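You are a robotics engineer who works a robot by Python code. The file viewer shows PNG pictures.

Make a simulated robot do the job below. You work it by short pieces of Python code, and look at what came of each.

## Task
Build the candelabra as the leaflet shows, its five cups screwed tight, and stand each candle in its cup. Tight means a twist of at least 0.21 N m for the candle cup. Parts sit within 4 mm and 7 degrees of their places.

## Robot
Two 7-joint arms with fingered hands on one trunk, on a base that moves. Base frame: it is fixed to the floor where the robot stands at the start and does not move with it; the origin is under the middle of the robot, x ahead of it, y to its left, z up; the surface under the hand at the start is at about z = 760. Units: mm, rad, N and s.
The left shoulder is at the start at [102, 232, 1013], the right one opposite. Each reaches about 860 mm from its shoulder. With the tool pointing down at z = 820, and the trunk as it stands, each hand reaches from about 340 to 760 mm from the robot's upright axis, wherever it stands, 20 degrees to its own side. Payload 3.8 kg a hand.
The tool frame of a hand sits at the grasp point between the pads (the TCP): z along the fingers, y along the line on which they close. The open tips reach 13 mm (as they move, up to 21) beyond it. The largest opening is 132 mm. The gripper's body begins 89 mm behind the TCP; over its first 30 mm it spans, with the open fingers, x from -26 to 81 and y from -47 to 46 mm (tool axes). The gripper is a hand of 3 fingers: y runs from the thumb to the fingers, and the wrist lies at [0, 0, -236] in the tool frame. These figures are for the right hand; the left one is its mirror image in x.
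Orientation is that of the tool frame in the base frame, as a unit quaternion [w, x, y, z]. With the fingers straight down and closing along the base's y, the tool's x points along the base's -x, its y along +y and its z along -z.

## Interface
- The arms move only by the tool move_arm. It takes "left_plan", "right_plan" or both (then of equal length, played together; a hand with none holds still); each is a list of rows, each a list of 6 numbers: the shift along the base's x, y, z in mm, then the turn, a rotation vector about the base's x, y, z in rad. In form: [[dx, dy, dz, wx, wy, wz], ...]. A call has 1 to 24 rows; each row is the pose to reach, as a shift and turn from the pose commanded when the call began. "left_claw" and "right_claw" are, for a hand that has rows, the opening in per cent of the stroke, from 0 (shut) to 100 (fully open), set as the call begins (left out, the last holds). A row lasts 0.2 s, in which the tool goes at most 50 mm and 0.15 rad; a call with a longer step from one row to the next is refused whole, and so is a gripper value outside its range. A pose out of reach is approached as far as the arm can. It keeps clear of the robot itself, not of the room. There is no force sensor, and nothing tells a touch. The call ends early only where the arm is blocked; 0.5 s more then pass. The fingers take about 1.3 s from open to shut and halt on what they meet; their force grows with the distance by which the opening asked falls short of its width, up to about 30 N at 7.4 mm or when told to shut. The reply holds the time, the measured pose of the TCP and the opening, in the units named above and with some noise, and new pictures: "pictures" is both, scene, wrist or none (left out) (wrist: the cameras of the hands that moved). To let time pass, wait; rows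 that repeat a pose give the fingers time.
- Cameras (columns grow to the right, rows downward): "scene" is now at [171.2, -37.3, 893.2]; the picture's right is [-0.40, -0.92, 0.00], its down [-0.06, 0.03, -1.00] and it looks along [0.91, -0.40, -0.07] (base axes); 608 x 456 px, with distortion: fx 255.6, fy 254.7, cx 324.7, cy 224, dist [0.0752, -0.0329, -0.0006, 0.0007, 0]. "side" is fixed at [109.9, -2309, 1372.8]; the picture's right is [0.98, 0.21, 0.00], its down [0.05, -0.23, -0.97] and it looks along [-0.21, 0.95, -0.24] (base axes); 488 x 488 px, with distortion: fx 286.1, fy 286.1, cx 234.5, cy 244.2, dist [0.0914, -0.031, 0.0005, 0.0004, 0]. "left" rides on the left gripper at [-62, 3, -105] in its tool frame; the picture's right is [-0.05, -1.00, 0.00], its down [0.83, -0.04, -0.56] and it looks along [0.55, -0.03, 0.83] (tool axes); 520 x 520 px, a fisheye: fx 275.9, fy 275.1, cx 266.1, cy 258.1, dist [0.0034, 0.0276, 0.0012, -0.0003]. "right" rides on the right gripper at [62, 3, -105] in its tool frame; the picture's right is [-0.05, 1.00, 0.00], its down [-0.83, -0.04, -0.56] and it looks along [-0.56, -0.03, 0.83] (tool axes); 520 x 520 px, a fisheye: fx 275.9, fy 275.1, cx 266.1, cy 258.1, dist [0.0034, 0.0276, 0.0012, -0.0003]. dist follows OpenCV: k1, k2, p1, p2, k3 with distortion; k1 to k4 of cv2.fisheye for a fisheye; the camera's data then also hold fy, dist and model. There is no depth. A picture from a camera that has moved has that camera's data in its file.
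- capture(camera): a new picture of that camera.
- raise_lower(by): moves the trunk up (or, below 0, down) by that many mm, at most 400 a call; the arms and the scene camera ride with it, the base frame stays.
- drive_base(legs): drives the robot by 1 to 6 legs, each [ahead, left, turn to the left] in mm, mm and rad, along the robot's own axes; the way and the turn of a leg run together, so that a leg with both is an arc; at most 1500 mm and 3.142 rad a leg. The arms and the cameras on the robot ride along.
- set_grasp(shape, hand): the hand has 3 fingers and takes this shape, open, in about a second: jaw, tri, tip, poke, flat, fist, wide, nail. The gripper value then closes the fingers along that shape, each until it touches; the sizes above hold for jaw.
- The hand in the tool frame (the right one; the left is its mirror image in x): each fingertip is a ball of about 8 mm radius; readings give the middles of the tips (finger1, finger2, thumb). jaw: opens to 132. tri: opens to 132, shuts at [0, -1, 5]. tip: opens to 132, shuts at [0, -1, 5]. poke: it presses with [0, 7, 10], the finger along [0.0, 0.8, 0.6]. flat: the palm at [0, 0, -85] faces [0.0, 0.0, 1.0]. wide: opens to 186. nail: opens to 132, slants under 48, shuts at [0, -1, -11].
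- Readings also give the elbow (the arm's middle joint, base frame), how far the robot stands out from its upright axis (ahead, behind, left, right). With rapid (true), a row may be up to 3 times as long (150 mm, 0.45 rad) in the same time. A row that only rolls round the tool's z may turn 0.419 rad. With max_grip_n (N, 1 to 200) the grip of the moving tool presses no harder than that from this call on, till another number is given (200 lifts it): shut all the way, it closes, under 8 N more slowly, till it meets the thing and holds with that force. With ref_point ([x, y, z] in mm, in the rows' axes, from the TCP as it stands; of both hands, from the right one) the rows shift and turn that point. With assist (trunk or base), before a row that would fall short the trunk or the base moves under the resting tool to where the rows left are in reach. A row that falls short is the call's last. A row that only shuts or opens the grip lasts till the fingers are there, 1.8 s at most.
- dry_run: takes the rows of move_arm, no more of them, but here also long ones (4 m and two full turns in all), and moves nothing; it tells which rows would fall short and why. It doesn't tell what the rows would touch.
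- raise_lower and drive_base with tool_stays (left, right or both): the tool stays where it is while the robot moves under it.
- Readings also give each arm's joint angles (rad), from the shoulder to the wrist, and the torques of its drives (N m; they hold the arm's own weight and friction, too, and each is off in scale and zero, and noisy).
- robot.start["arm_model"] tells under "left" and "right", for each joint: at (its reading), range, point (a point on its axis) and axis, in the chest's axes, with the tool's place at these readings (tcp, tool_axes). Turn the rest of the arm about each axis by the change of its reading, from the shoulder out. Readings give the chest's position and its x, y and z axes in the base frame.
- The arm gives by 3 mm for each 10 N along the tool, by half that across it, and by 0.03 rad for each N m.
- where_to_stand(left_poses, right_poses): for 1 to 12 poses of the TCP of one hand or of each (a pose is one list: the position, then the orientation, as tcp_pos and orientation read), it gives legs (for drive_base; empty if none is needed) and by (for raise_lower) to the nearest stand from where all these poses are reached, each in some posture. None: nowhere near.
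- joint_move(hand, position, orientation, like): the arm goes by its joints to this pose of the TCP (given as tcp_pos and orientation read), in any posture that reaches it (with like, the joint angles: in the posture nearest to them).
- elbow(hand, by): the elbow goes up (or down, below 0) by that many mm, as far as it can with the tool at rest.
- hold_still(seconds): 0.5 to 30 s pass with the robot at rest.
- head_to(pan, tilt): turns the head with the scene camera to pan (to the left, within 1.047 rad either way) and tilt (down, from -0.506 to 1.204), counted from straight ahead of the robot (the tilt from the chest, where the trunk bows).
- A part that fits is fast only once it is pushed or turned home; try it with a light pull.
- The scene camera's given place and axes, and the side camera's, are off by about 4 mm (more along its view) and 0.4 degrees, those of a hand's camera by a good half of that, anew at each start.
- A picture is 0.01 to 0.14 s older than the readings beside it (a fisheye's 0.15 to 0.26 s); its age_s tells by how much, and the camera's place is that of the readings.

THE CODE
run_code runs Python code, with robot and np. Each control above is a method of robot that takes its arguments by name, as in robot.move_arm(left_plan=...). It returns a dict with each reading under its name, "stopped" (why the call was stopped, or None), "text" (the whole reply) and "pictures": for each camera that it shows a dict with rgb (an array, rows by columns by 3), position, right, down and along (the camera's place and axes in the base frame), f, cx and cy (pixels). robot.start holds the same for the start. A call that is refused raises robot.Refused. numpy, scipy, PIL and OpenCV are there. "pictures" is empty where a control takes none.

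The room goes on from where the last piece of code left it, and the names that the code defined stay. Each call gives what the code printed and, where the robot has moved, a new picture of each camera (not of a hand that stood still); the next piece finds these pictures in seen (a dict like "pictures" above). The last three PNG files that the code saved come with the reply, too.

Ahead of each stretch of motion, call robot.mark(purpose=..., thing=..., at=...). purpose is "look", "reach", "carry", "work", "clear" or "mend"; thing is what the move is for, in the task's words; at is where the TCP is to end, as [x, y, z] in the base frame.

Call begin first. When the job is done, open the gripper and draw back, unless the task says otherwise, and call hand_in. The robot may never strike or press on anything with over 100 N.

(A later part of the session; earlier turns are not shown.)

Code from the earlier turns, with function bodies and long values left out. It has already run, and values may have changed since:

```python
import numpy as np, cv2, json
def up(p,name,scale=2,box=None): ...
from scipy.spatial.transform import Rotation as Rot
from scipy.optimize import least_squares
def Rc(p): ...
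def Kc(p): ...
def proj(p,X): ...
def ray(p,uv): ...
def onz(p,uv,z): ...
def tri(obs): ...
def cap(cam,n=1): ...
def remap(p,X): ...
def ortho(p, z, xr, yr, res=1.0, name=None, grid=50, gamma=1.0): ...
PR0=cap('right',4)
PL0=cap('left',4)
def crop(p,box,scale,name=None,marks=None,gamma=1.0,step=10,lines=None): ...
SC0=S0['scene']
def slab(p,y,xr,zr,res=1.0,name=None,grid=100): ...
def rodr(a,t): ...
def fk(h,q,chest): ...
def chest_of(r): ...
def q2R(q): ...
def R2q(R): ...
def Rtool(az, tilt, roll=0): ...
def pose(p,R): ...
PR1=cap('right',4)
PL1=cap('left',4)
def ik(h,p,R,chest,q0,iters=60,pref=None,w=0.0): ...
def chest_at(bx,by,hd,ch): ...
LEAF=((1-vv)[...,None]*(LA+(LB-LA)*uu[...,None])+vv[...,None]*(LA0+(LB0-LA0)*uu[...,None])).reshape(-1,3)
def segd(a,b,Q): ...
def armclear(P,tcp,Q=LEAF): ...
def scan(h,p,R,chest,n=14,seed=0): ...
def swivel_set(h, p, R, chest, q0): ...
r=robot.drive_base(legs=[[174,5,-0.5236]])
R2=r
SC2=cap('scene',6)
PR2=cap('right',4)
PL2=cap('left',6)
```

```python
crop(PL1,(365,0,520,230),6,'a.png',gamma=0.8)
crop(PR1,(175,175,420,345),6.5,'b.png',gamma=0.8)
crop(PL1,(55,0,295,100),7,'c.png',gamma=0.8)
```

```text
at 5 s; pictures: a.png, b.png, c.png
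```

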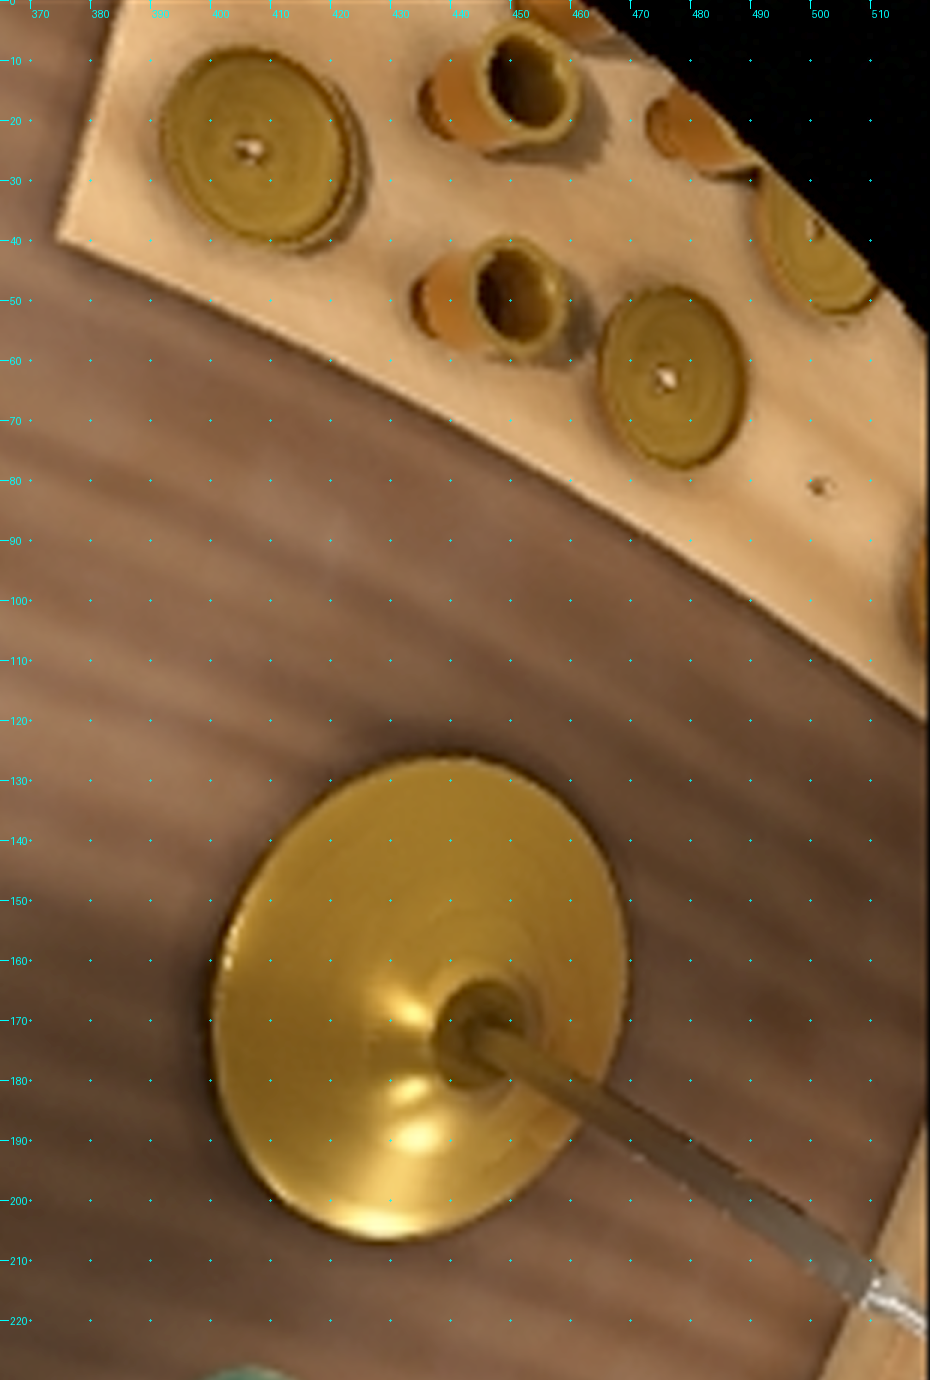

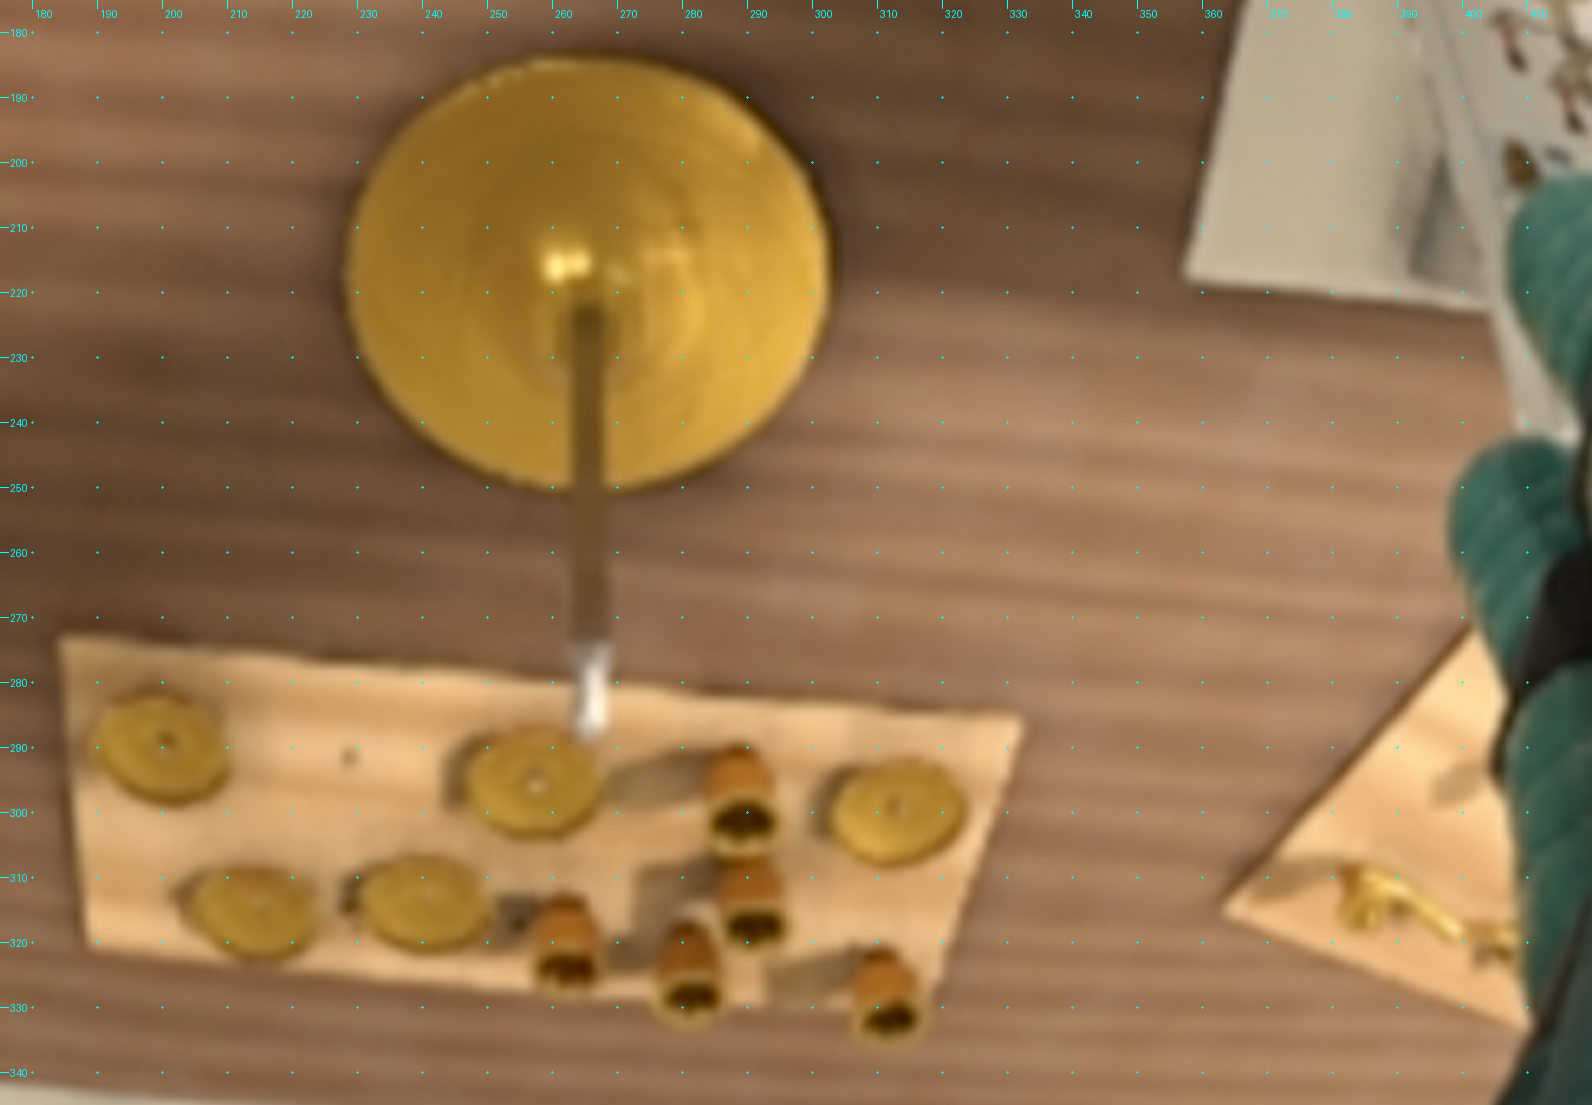

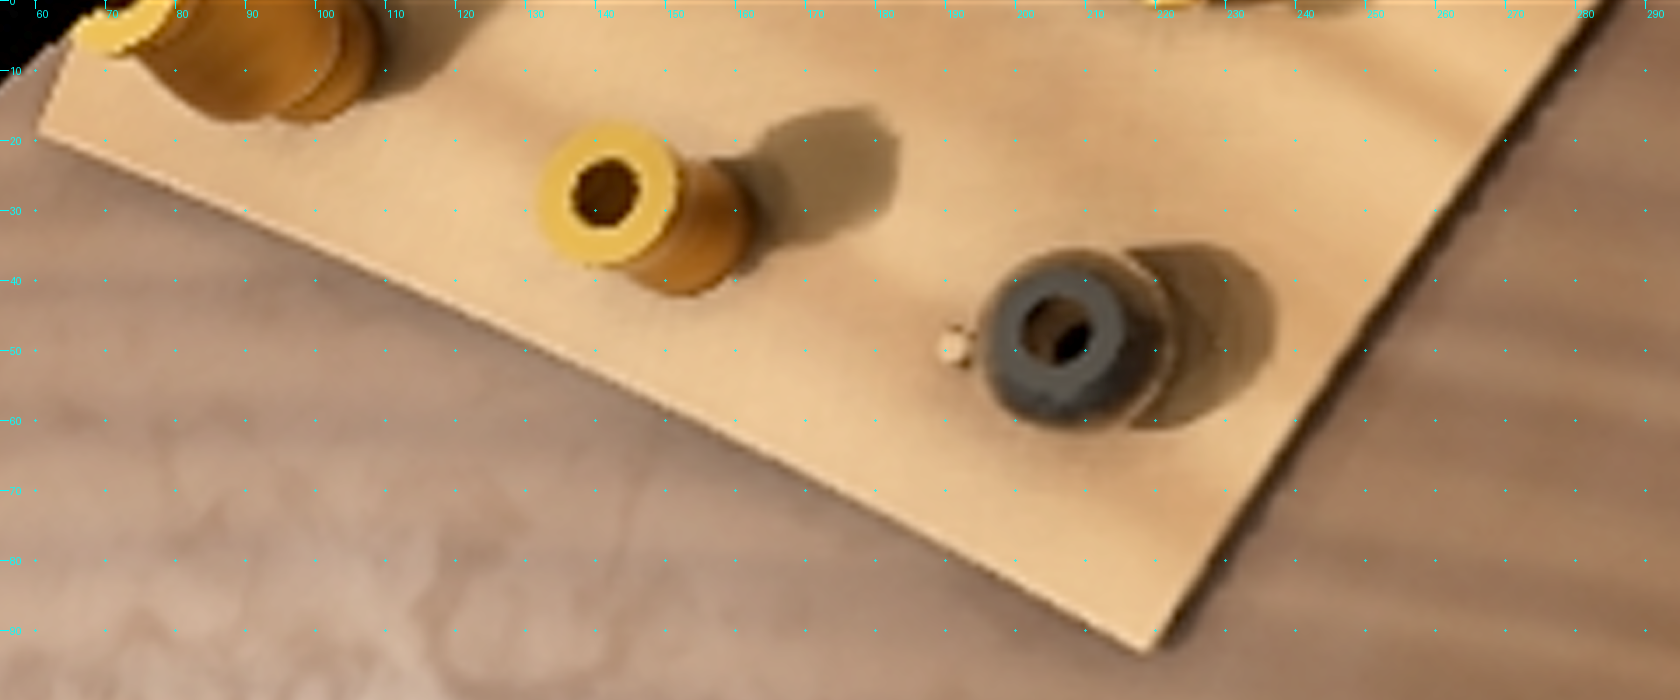

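```python
V={'SC0':(SC0,'scene',0),'SC2':(SC2,'scene',1),'PR0':(PR0,'right',0),'PR1':(PR1,'right',0),'PR2':(PR2,'right',1),'PL0':(PL0,'left',0),'PL1':(PL1,'left',0),'PL2':(PL2,'left',1)}
OBS={
'T2a':{'SC2':(260.3,379.3),'PL2':(163.2,135.3),'PR0':(342.3,318),'PL0':(411.8,25.2),'PL1':(374.6,39.6),'PR1':(332.6,285.5)},
'T2b':{'SC2':(494.5,357.5),'PL2':(384.7,68),'PR0':(171.8,305.3),'SC0':(428.8,258.8),'PR1':(184,273.2)},
'T2c':{'SC2':(267.3,321),'PL2':(124.3,43.8)},
'T2d':{'SC2':(433.8,310.3),'PR0':(179.5,352.5),'PR1':(188.5,321)},
'c1':{'SC2':(281,309.8),'PL2':(136.8,51.8),'PR0':(317.7,366.2),'PR1':(311.8,331.8)},
'c2':{'SC2':(325,308.8),'PL2':(192.3,30.2),'PR0':(283,363.5),'SC0':(314.2,239.7),'PR1':(281.3,328.3)},
'c3':{'SC2':(352.5,309.8),'PL2':(231.5,23.7),'PR0':(261.7,359.5),'SC0':(334.2,240),'PR1':(262.2,324.2)},
'c4':{'SC2':(319.2,320.2),'PL2':(190.7,62.5),'PR0':(294.5,353.2),'SC0':(310,242.3),'PR1':(291,317.6),'PL1':(452.9,13.7)},
'c5':{'SC2':(332.3,336),'PL2':(213.3,94),'PR0':(292.7,337.5),'SC0':(321,244.8),'PR1':(289.3,301.2),'PL1':(451.3,49.4)},
'rodtop':{'SC2':(476.7,237.5),'PL2':(328.7,264.3),'SC0':(400.3,144.3),'PR0':(266,354.5),'PR1':(266,287.3)},
'rodbase':{'PL2':(304.5,193.6),'PL1':(445,172.2),'SC0':(396.3,268.6)},
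'pin':{'SC2':(415.3,342.2),'PL2':(309.8,55.6),'PL1':(502.6,81),'SC0':(378.3,253.5)},
'p1pin':{'SC2':(288.6,352.5),'PL1':(407,24.7),'PL0':(452.3,8.2),'PL2':(173.6,102)},
'p2pin':{'SC2':(374.8,345),'PL1':(476.3,63.2),'PL2':(262.4,68.3),'PR1':(257.5,296.3)},
'T1a':{'PL0':(202.3,94),'PL1':(218.5,93.3)},
'T1b':{'PL2':(86,115.3),'PR1':(363.3,315.2),'SC2':(192.3,347.5)},
'neck':{'PL0':(95,8.2),'PL1':(141.5,27.4),'PL2':(42.6,237.7)},
'ball':{'PL0':(181.8,30),'PL1':(205.8,47.2)},
}
CAL={'scene':np.zeros(6),'left':np.zeros(6),'right':np.zeros(6)}
def adj(p,m,w=None):
    q=dict(p); R=Rc(p); pos=p['position']+R@m[:3]; R=R@Rot.from_rotvec(m[3:]).as_matrix()
    if w is not None:
        Rw=Rot.from_rotvec(w[3:]).as_matrix(); pos=pos+w[:3]; R=Rw@R
    q['position']=pos; q['right'],q['down'],q['along']=R.T; return q
def bundle(V,OBS,sv=(0.4,0.0012),verbose=True):
    vn=list(V); cams=['scene','left','right']; names=list(OBS)
    X0=np.array([tri([(V[v][0],uv) for v,uv in OBS[n].items()])[0] for n in names])
    def unpack(x):
        return x[:18].reshape(3,6),x[18:18+6*len(vn)].reshape(-1,6),x[18+6*len(vn):].reshape(-1,3)
    def res(x,det=False):
        M,W,X=unpack(x); out=[];D={}
        for i,v in enumerate(vn):
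            idx=[k for k,n in enumerate(names) if v in OBS[n]]
            if not idx: continue
            q=adj(V[v][0],M[cams.index(V[v][1])],W[i])
            e=proj(q,X[idx])-np.array([OBS[names[k]][v] for k in idx]); out.append(e.ravel()/0.35); D[v]=e
        if det: return D
        out.append((M/np.array([[4,4,6,.007,.007,.007],[2.3,2.3,3,.004,.004,.004],[2.3,2.3,3,.004,.004,.004]])).ravel())
        out.append((W/np.array([sv[0]]*3+[sv[1]]*3)).ravel())
        return np.concatenate(out)
    x0=np.r_[np.zeros(18+6*len(vn)),X0.ravel()]
    so=least_squares(res,x0,x_scale='jac',loss='soft_l1',f_scale=2)
    M,W,X=unpack(so.x); C=np.linalg.inv(so.jac.T@so.jac); sd=np.sqrt(np.diag(C))
    if verbose:
        for i,c in enumerate(cams): print(c,M[i,:3].round(2),np.degrees(M[i,3:]).round(2),'sd',sd[6*i:6*i+3].round(1),np.degrees(sd[6*i+3:6*i+6]).round(2))
        D=res(so.x,True)
        for i,v in enumerate(vn):
            if v in D: print(v,'rms',np.sqrt((D[v]**2).mean()).round(2),W[i,:3].round(2),np.degrees(W[i,3:]).round(2))
        for n,x in zip(names,X): print(n,x.round(1))
    return dict(zip(cams,M)),dict(zip(names,X))
CAL,PT=bundle(V,OBS)
```

```text
scene [ 7.28 -0.26 -2.82] [-0.6   0.32 -0.95] sd [1.8 2.3 1.8] [0.17 0.18 0.19]
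left [-1.39  3.35  2.47] [-0.19  0.43  0.34] sd [1.8 2.2 2.5] [0.18 0.14 0.18]
right [-2.67 -5.45 -3.79] [ 0.2  -0.05  0.31] sd [1.6 2.3 2.3] [0.17 0.16 0.16]
SC0 rms 0.31 [-0.26 -0.04 -0.08] [ 0.05  0.04 -0.04]
SC2 rms 0.17 [0.22 0.01 0.08] [-0.07 -0.02  0.04]
PR0 rms 0.15 [0.01 0.01 0.11] [ 0.   -0.07 -0.01]
PR1 rms 0.26 [-0.13 -0.07 -0.12] [ 0.01  0.09 -0.01]
PL0 rms 0.2 [ 0.28 -0.27 -0.5 ] [-0.02 -0.01 -0.1 ]
PL1 rms 0.44 [-0.13 -0.12  1.46] [-0.13 -0.01 -0.06]
PL2 rms 0.3 [ 0.03  0.57 -0.28] [ 0.11 -0.01  0.41]
T2a [ 694.  -160.6  758.3]
T2b [ 629.9 -529.8  762.4]
T2c [ 865.  -189.4  756.8]
T2d [ 796.9 -558.3  763.2]
c1 [ 824.8 -211.6  795.5]
c2 [ 802.1 -296.   796.1]
c3 [ 780.7 -346.1  796.8]
c4 [ 761.7 -270.   796.3]
c5 [ 703.1 -274.2  798. ]
rodtop [ 498.6 -320.1  989.6]
rodbase [ 497.  -320.5  788.9]
pin [ 691.5 -424.7  769. ]
p1pin [ 729.9 -208.7  766.4]
p2pin [ 704.6 -352.7  768.4]
T1a [582.5  76.2 762. ]
T1b [812.7 -57.7 756.4]
neck [689.3 184.9 800.9]
ball [650.3  89.2 801.5]
at 5 s; pictures: none, as the robot has not moved
```

```python
LEVEL=[['T2a','T2b','T2c','T2d','T1a','T1b'],['c1','c2','c3','c4','c5']]
PLUMB=[['rodtop','rodbase']]
def bundle(V,OBS,sv=(0.4,0.0012),verbose=True,ref=1,ss=(5,5,1.5,.003,.003,.01)):
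    vn=list(V); cams=['scene','left','right']; names=list(OBS); ns=max(v[2] for v in V.values())+1
    X0=np.array([tri([(V[v][0],uv) for v,uv in OBS[n].items()])[0] for n in names])
    a=18+6*len(vn); b=a+6*ns
    def unpack(x): return x[:18].reshape(3,6),x[18:a].reshape(-1,6),x[a:b].reshape(-1,6),x[b:].reshape(-1,3)
    def res(x,det=False):
        M,W,S,X=unpack(x); out=[];D={}
        for i,v in enumerate(vn):
            idx=[k for k,n in enumerate(names) if v in OBS[n]]
            if not idx: continue
            q=adj(V[v][0],M[cams.index(V[v][1])],W[i]); st=V[v][2]
            if st!=ref:
                Rs=Rot.from_rotvec(S[st,3:]).as_matrix(); o=np.array([300,-150,900.])
                q['position']=o+Rs@(q['position']-o)+S[st,:3]
                for k in ['right','down','along']: q[k]=Rs@q[k]
            e=proj(q,X[idx])-np.array([OBS[names[k]][v] for k in idx]); out.append(e.ravel()/0.35); D[v]=e
        if det: return D
        out.append((M/np.array([[3,3,5,.006,.006,.006],[2,2,3,.004,.004,.004],[2,2,3,.004,.004,.004]])).ravel())
        out.append((W/np.array([sv[0]]*3+[sv[1]]*3)).ravel()); out.append((S/np.array(ss)).ravel())
        for g in LEVEL:
            z=X[[names.index(n) for n in g if n in names],2]; out.append((z-z.mean())/0.2)
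        for g in PLUMB:
            out.append((X[names.index(g[0]),:2]-X[names.index(g[1]),:2])/0.2)
        return np.concatenate(out)
    x0=np.r_[np.zeros(b),X0.ravel()]
    so=least_squares(res,x0,x_scale='jac',loss='soft_l1',f_scale=2)
    M,W,S,X=unpack(so.x); C=np.linalg.inv(so.jac.T@so.jac); sd=np.sqrt(np.diag(C))
    if verbose:
        print('cost',so.cost)
        for i,c in enumerate(cams): print(c,M[i,:3].round(2),np.degrees(M[i,3:]).round(2),'sd',sd[6*i:6*i+3].round(1),np.degrees(sd[6*i+3:6*i+6]).round(2))
        print('stand',S[:,:3].round(2),np.degrees(S[:,3:]).round(2))
        D=res(so.x,True)
        for i,v in enumerate(vn):
            if v in D: print(v,'rms',np.sqrt((D[v]**2).mean()).round(2),W[i,:3].round(2),np.degrees(W[i,3:]).round(2))
        for k,(n,x) in enumerate(zip(names,X)): print(n,x.round(1),sd[b+3*k:b+3*k+3].round(1))
    return dict(zip(cams,M)),dict(zip(names,X))
CAL,PT=bundle(V,OBS)
```

```text
cost 63.5209985502251
scene [ 6.61 -0.93  0.38] [-0.39  0.25 -0.52] sd [1.7 2.  2. ] [0.14 0.19 0.11]
left [-1.36  2.73  1.68] [-0.2   0.43  0.03] sd [1.6 2.  2.2] [0.17 0.14 0.15]
right [-1.84 -4.58 -1.95] [-0.01  0.25 -0.02] sd [1.8 2.1 2.1] [0.14 0.15 0.16]
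stand [[ 1.06  0.52  0.4 ]
 [ 0.    0.   -0.  ]] [[ 0.18 -0.13 -0.77]
 [-0.   -0.   -0.  ]]
SC0 rms 0.36 [-0.04  0.37 -0.12] [0.06 0.07 0.19]
SC2 rms 0.17 [ 0.05 -0.48  0.13] [-0.07 -0.05 -0.23]
PR0 rms 0.17 [0.04 0.02 0.13] [ 0.02 -0.1   0.01]
PR1 rms 0.28 [-0.17 -0.08 -0.17] [-0.    0.1   0.01]
PL0 rms 0.19 [ 0.27 -0.16 -0.46] [-0.   -0.01 -0.06]
PL1 rms 0.33 [-0.09 -0.11  0.84] [-0.14 -0.01  0.01]
PL2 rms 0.19 [-0.05  0.47 -0.16] [ 0.11 -0.01  0.07]
T2a [ 695.6 -161.2  763. ] [2.3 1.8 2.7]
T2b [ 631.4 -528.7  763.1] [2.3 2.2 2.7]
T2c [ 864.3 -190.6  763. ] [2.9 2.1 2.7]
T2d [ 800.2 -559.6  763.1] [3.  2.6 2.7]
c1 [ 824.5 -212.6  800.8] [2.7 1.9 2.6]
c2 [ 802.  -296.2  800.8] [2.6 1.9 2.6]
c3 [ 780.9 -345.9  800.8] [2.6 1.9 2.6]
c4 [ 762.  -270.2  800.8] [2.5 1.8 2.6]
c5 [ 704.4 -274.3  800.9] [2.3 1.7 2.6]
rodtop [ 499.6 -319.7  990.2] [1.9 1.5 2. ]
rodbase [ 499.6 -319.6  790.7] [1.9 1.6 2.6]
pin [ 692.4 -423.6  771.6] [2.4 2.  2.8]
p1pin [ 730.9 -209.2  771. ] [2.4 1.8 2.7]
p2pin [ 705.5 -352.   771.7] [2.4 1.8 2.8]
T1a [587.4  74.8 763.1] [2.4 2.3 2.7]
T1b [812.8 -60.  763. ] [2.8 2.2 2.7]
neck [692.8 178.5 809.9] [2.8 3.5 3.5]
ball [655.   86.5 804.8] [2.8 2.9 7. ]
at 5 s; pictures: none, as the robot has not moved
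```

```python
from scipy.interpolate import PchipInterpolator, CubicSpline
from scipy.spatial.transform import Slerp, RotationSpline
ST={'r':R2}
def cur(h): r=ST['r']; return np.array(r[h+'_tcp_pos'],float),q2R(r[h+'_orientation'])
def fix(p,cam): 
    q=adj(p,CAL[cam]); q['raw']=p; q['cam']=cam; return q
def snap(cam,n=4):
    p=cap(cam,n); q=fix(p,cam); q['st']=ST['r']; return q
def path(p0,R0,wps,v=42,w=0.13,ease=True,nmin=1):
    P=np.array([p0]+[np.array(a,float) for a,b in wps]); Rs=[R0]
    for a,b in wps: Rs.append(Rs[-1] if b is None else b)
    Rs=Rot.from_matrix(np.array(Rs))
    seg=np.array([max(np.linalg.norm(P[i+1]-P[i])/v,(Rs[i+1]*Rs[i].inv()).magnitude()/w,1e-3) for i in range(len(wps))])
    t=np.r_[0,np.cumsum(seg)]; tt=np.linspace(0,t[-1],600)
    Pf=PchipInterpolator(t,P)(tt) if len(wps)>1 else P[0]+(P[1]-P[0])*(tt/t[-1])[:,None]
    Rf=Slerp(t,Rs)(np.clip(tt,0,t[-1]))
    ds=np.maximum(np.linalg.norm(np.diff(Pf,axis=0),axis=1)/v,(Rf[1:]*Rf[:-1].inv()).magnitude()/w); S=np.r_[0,np.cumsum(ds+1e-9)]
    L=S[-1]
    if ease and L>1.5:
        n=int(np.ceil(L+1.0)); n=max(n,nmin); st=np.ones(n); st[0]=0.55; st[-1]=0.45
    else:
        n=max(int(np.ceil(L-1e-6)),nmin,1); st=np.ones(n)
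    u=np.cumsum(st)/st.sum()*L; ti=np.interp(u,S,tt)
    Pi=np.stack([np.interp(ti,tt,Pf[:,k]) for k in range(3)],1); Ri=Slerp(t,Rs)(np.clip(ti,0,t[-1]))
    return [(Pi[i],Ri[i].as_matrix()) for i in range(n)]
def rows_of(p0,R0,poses):
    out=[];prev=np.zeros(3)
    for p,R in poses:
        rv=Rot.from_matrix(R@R0.T).as_rotvec(); a=np.linalg.norm(rv)
        if a>1e-6:
            c=[rv,rv*(1-2*np.pi/a)]; rv=min(c,key=lambda x:np.linalg.norm(x-prev))
        prev=rv; out.append([float(x) for x in np.r_[p-p0,rv]])
    return out
def brief(r,h):
    p,R=np.array(r[h+'_tcp_pos']),q2R(r[h+'_orientation'])
    q=r[h+'_joint angles']; P=fk(h,q,chest_of(r))[2]
    print(h,'t',r['time_s'],'stop',r['stopped'],'tcp',p,'z',R[:,2].round(3),'y',R[:,1].round(3),'w',r[h+'_width'],'\n   q',np.round(q,2),'elb',r[h+'_elbow'],'leafclear',round(armclear(P,p)),'tau',r[h+'_joint torques'])
    extra=[l for l in r['text'].split('\n') if not any(l.startswith(k) for k in ('time_s','left_','right_','trunk travel','robot x','stands out','chest ','head pan'))]
    if extra: print('   NOTE',extra)
def go(h,wps,claw=None,v=42,w=0.13,ease=True,dry=False,hold=0,nmin=1,quiet=False,**kw):
    p0,R0=cur(h); poses=path(p0,R0,wps,v,w,ease,nmin); poses+= [poses[-1]]*hold
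    if dry:
        print(len(poses),'rows')
        idx=np.unique(np.linspace(0,len(poses)-1,min(24,len(poses))).round().astype(int))
        print(robot.dry_run(**{h+'_plan':rows_of(p0,R0,[poses[i] for i in idx])})['text']); return poses
    nch=int(np.ceil(len(poses)/24)); k=int(np.ceil(len(poses)/nch))
    for i in range(0,len(poses),k):
        ch=poses[i:i+k]; a={h+'_plan':rows_of(p0,R0,ch)}
        if claw is not None and i==0: a[h+'_claw']=float(claw)
        r=robot.move_arm(**a,**kw); ST['r']=r; p0,R0=ch[-1]
        if r['stopped']: break
    if not quiet or r['stopped']: brief(r,h)
    return r
def sim(h,poses,Q=LEAF,every=3):
    r=ST['r']; q=np.array(r[h+'_joint angles']); ch=chest_of(r)
    for i,(p,R) in enumerate(poses):
        q,e,er,P=ik(h,p,R,ch,q,iters=12)
        if i%every==0 or i==len(poses)-1: print(i,p.round(),q.round(2),'elb',P[3].round(),'clr',round(armclear(P,p,Q)),'err',round(e,1),round(er,3))
pl1=fix(PL1,'left'); pl2=fix(PL2,'left')
print(onz(pl2,(22.2,226),765),onz(pl2,(1.3,242.7),843),onz(pl2,(22.2,153.8),780),onz(pl2,(32,191.2),780))
W1=[((735,120,1030),Rtool(-150,8,180))]
ps=go('left',W1,dry=True); sim('left',ps)
```

```text
[754.106 267.434 765.   ] [753.314 263.376 843.   ] [853.701 102.434 780.   ] [784.679 144.167 780.   ]
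12 rows
every row is in reach
left fingertips at the last pose, as now bent (base frame): [[706.0, 190.0, 1024.0], [686.0, 178.0, 1027.0], [771.0, 55.0, 1027.0]]
0 [ 622. -290. 1103.] [ 2.16  0.67 -1.12  1.27 -1.35  1.9  -0.37] elb [ 628.  -10. 1237.] clr 105 err 0.0 0.0
3 [ 655. -172. 1082.] [ 2.01  1.04 -1.06  1.64 -1.25  1.88 -0.1 ] elb [ 662.  111. 1219.] clr 96 err 0.0 0.0
6 [ 687.  -55. 1061.] [ 1.86  1.41 -1.03  1.82 -1.18  1.82 -0.01] elb [ 645.  230. 1209.] clr 94 err 0.0 0.0
9 [ 719.   63. 1040.] [ 1.71  1.75 -1.04  1.84 -1.14  1.74 -0.07] elb [ 588.  323. 1215.] clr 101 err 0.0 0.0
11 [ 735.  120. 1030.] [ 1.64  1.88 -1.08  1.78 -1.12  1.7  -0.13] elb [ 559.  351. 1222.] clr 107 err 0.0 0.0
at 5 s; pictures: scene, side
```

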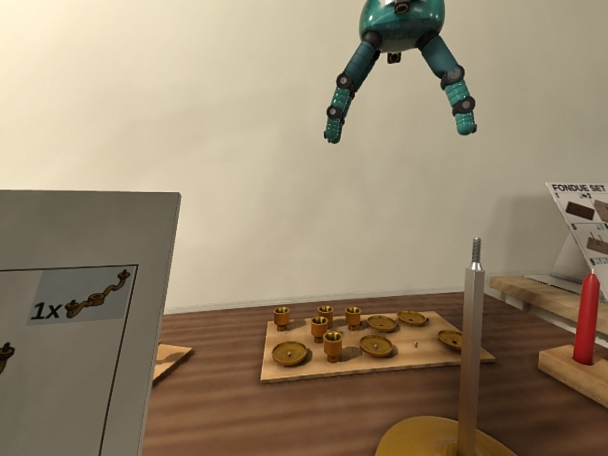

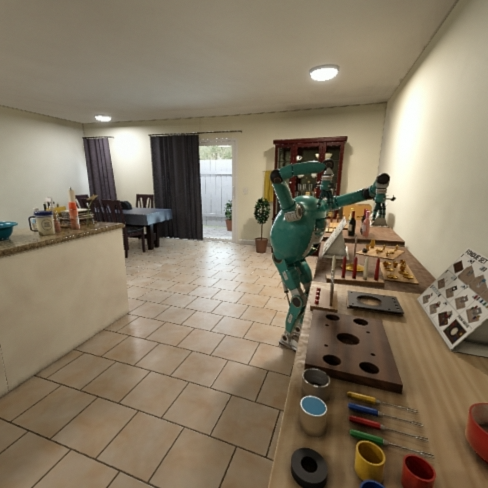

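```python
robot.mark(purpose="reach",thing="vase-shaped stem part",at=[752,267,795])
r=go('left',[((780,200,990),Rtool(-122,12,180))],claw=65)
PL3=snap('left')
up(PL3,'a.png',3)
ortho(PL3,780,(560,1000),(-80,380),0.35,'b.png',gamma=0.8)
```

```text
left t 8.7 stop None tcp [780.4 199.5 990.7] z [-0.11  -0.179 -0.978] y [-0.848  0.53  -0.002] w 84.1 
   q [ 1.64  1.97 -1.33  1.56 -1.05  1.54 -0.04] elb [536.8, 367.7, 1224.2] leafclear 110 tau [3.27, 3.54, 3.47, -0.47, -0.11, 0.06, 0.04]
   NOTE ["left joints allow a turn about the tool's z of: [2.967, -2.967]"]
at 9 s; pictures: scene, left, side, a.png, b.png
```

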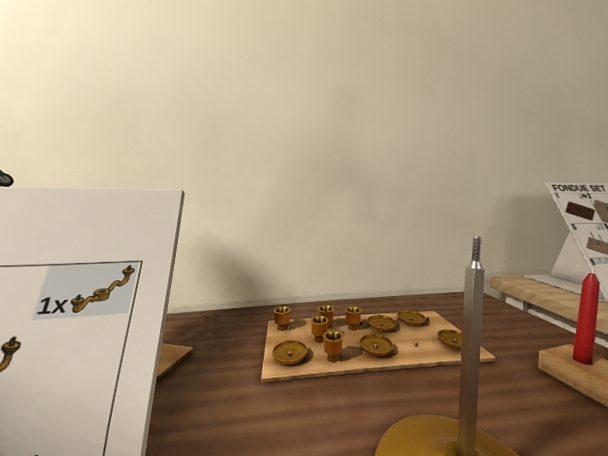

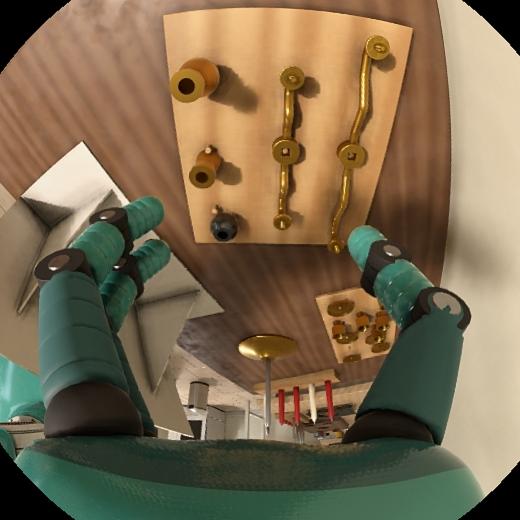

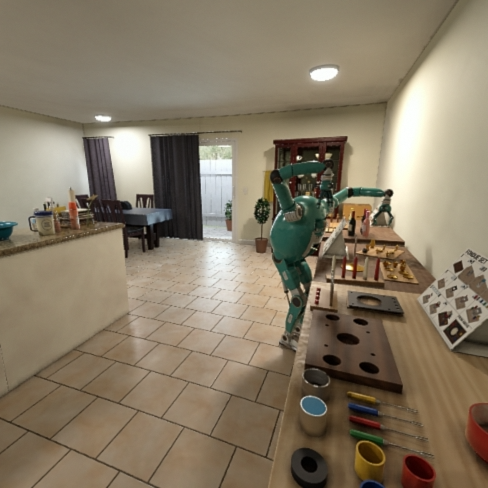

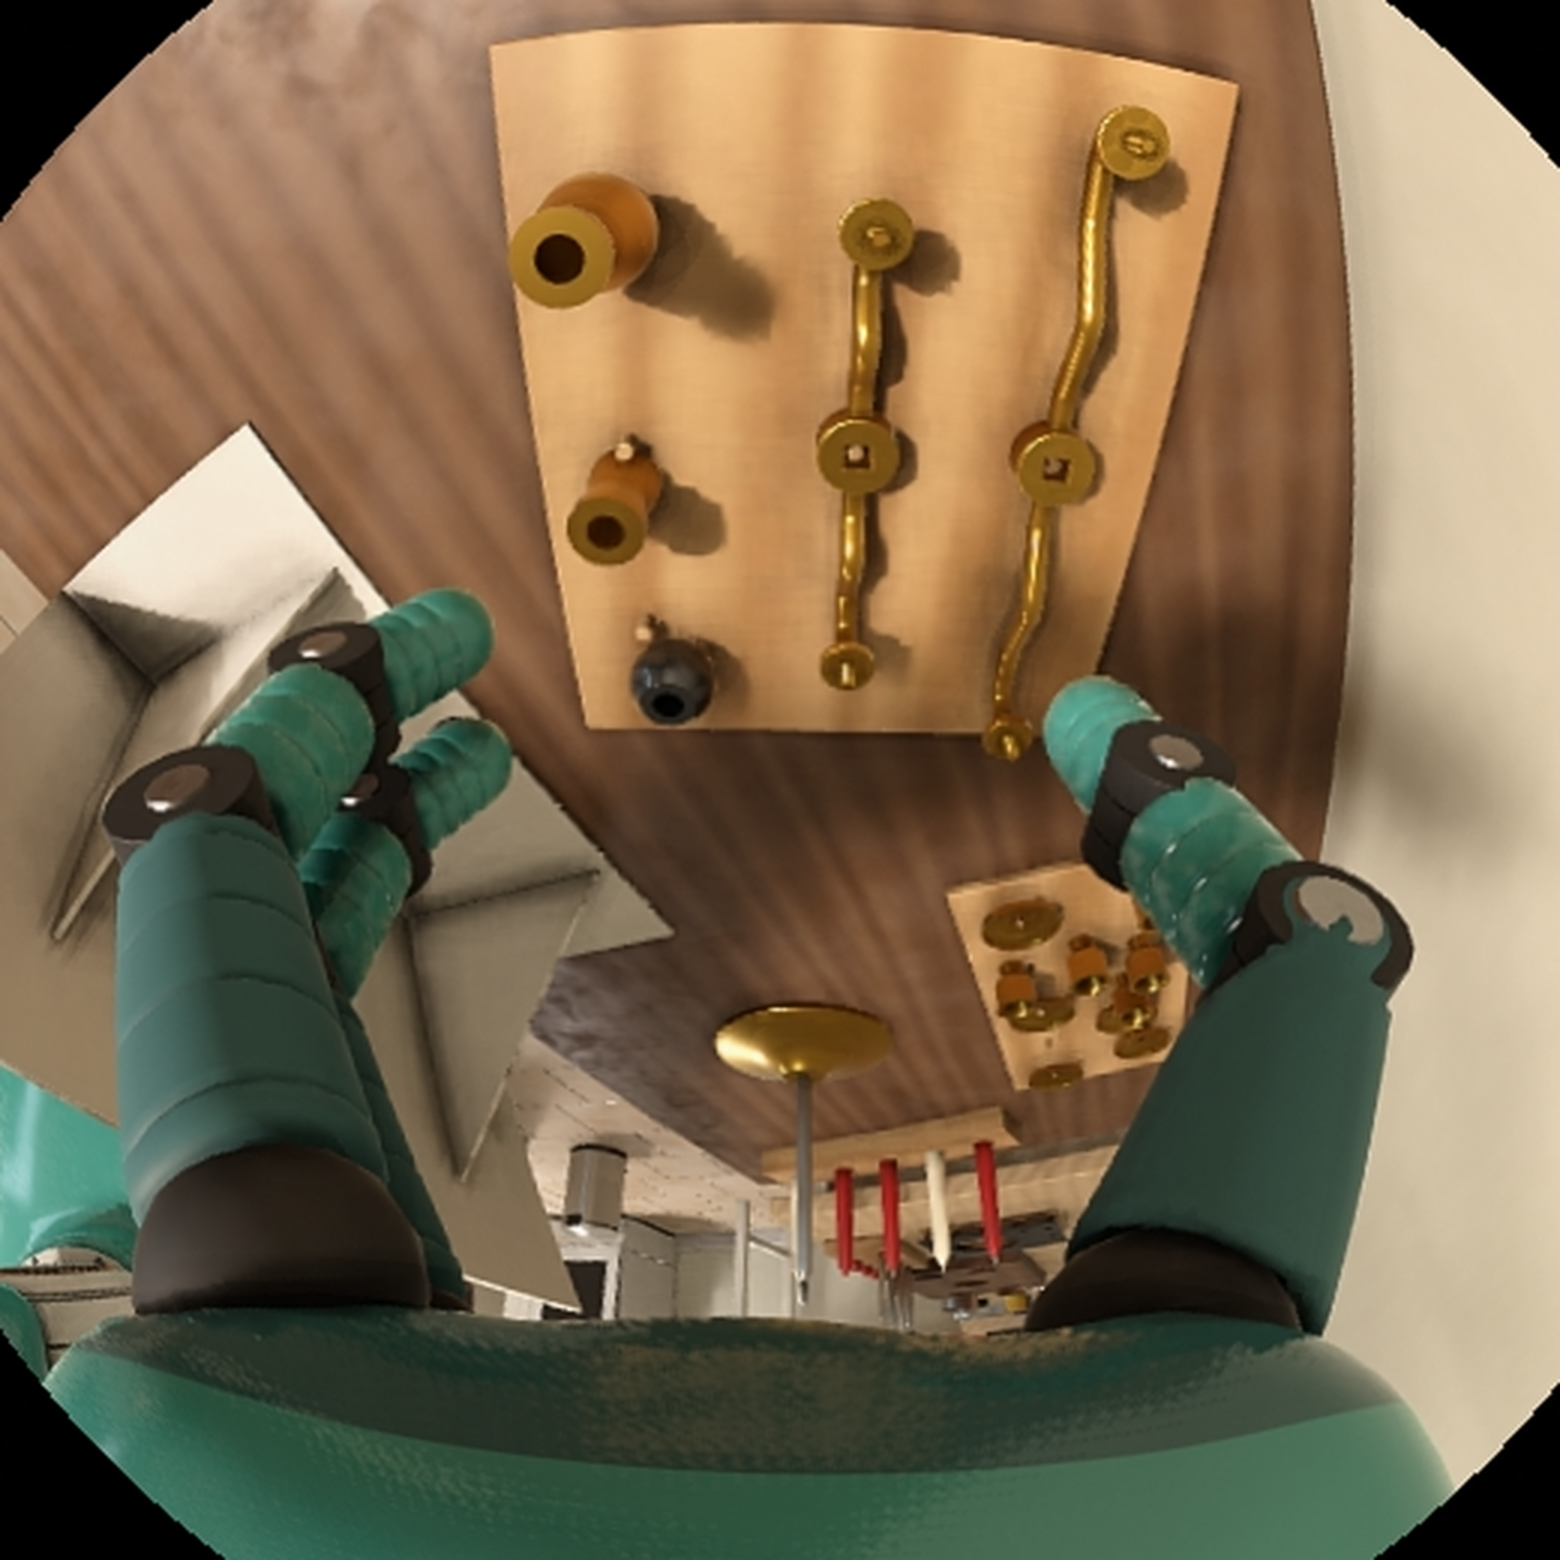

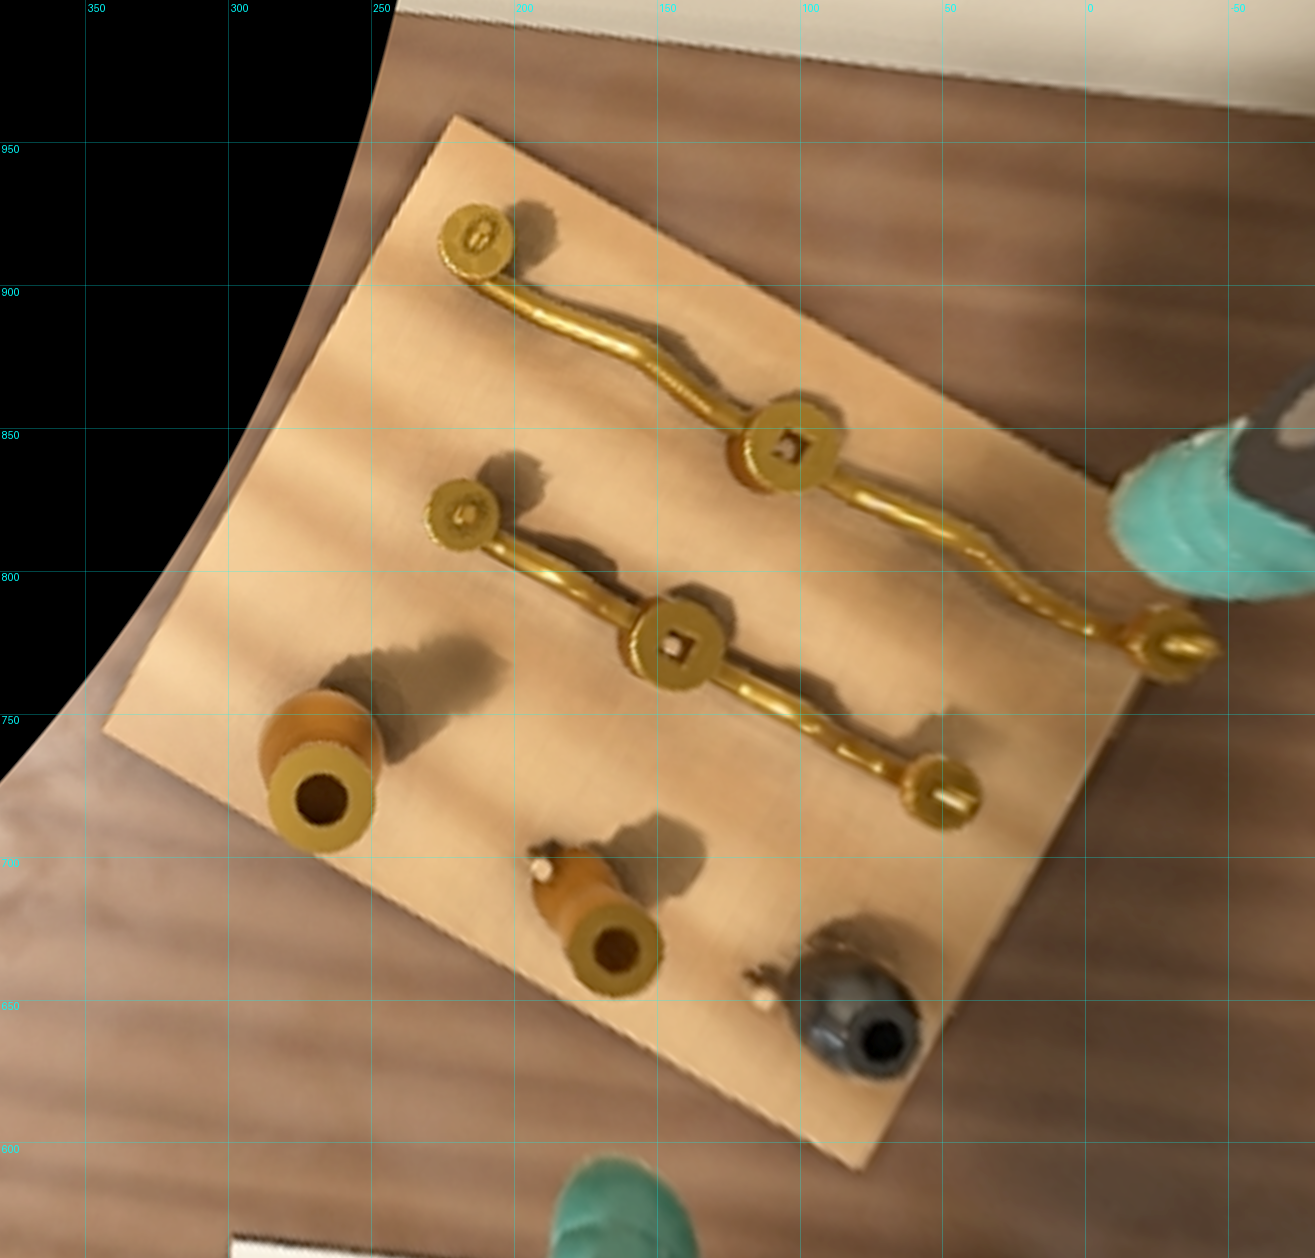

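```python
crop(PL3,(155,5,310,130),9,'a.png')
crop(PL3,(175,130,385,260),8,'b.png')
crop(PL3,(230,280,400,440),8,'c.png')
```

```text
at 9 s; pictures: a.png, b.png, c.png
```

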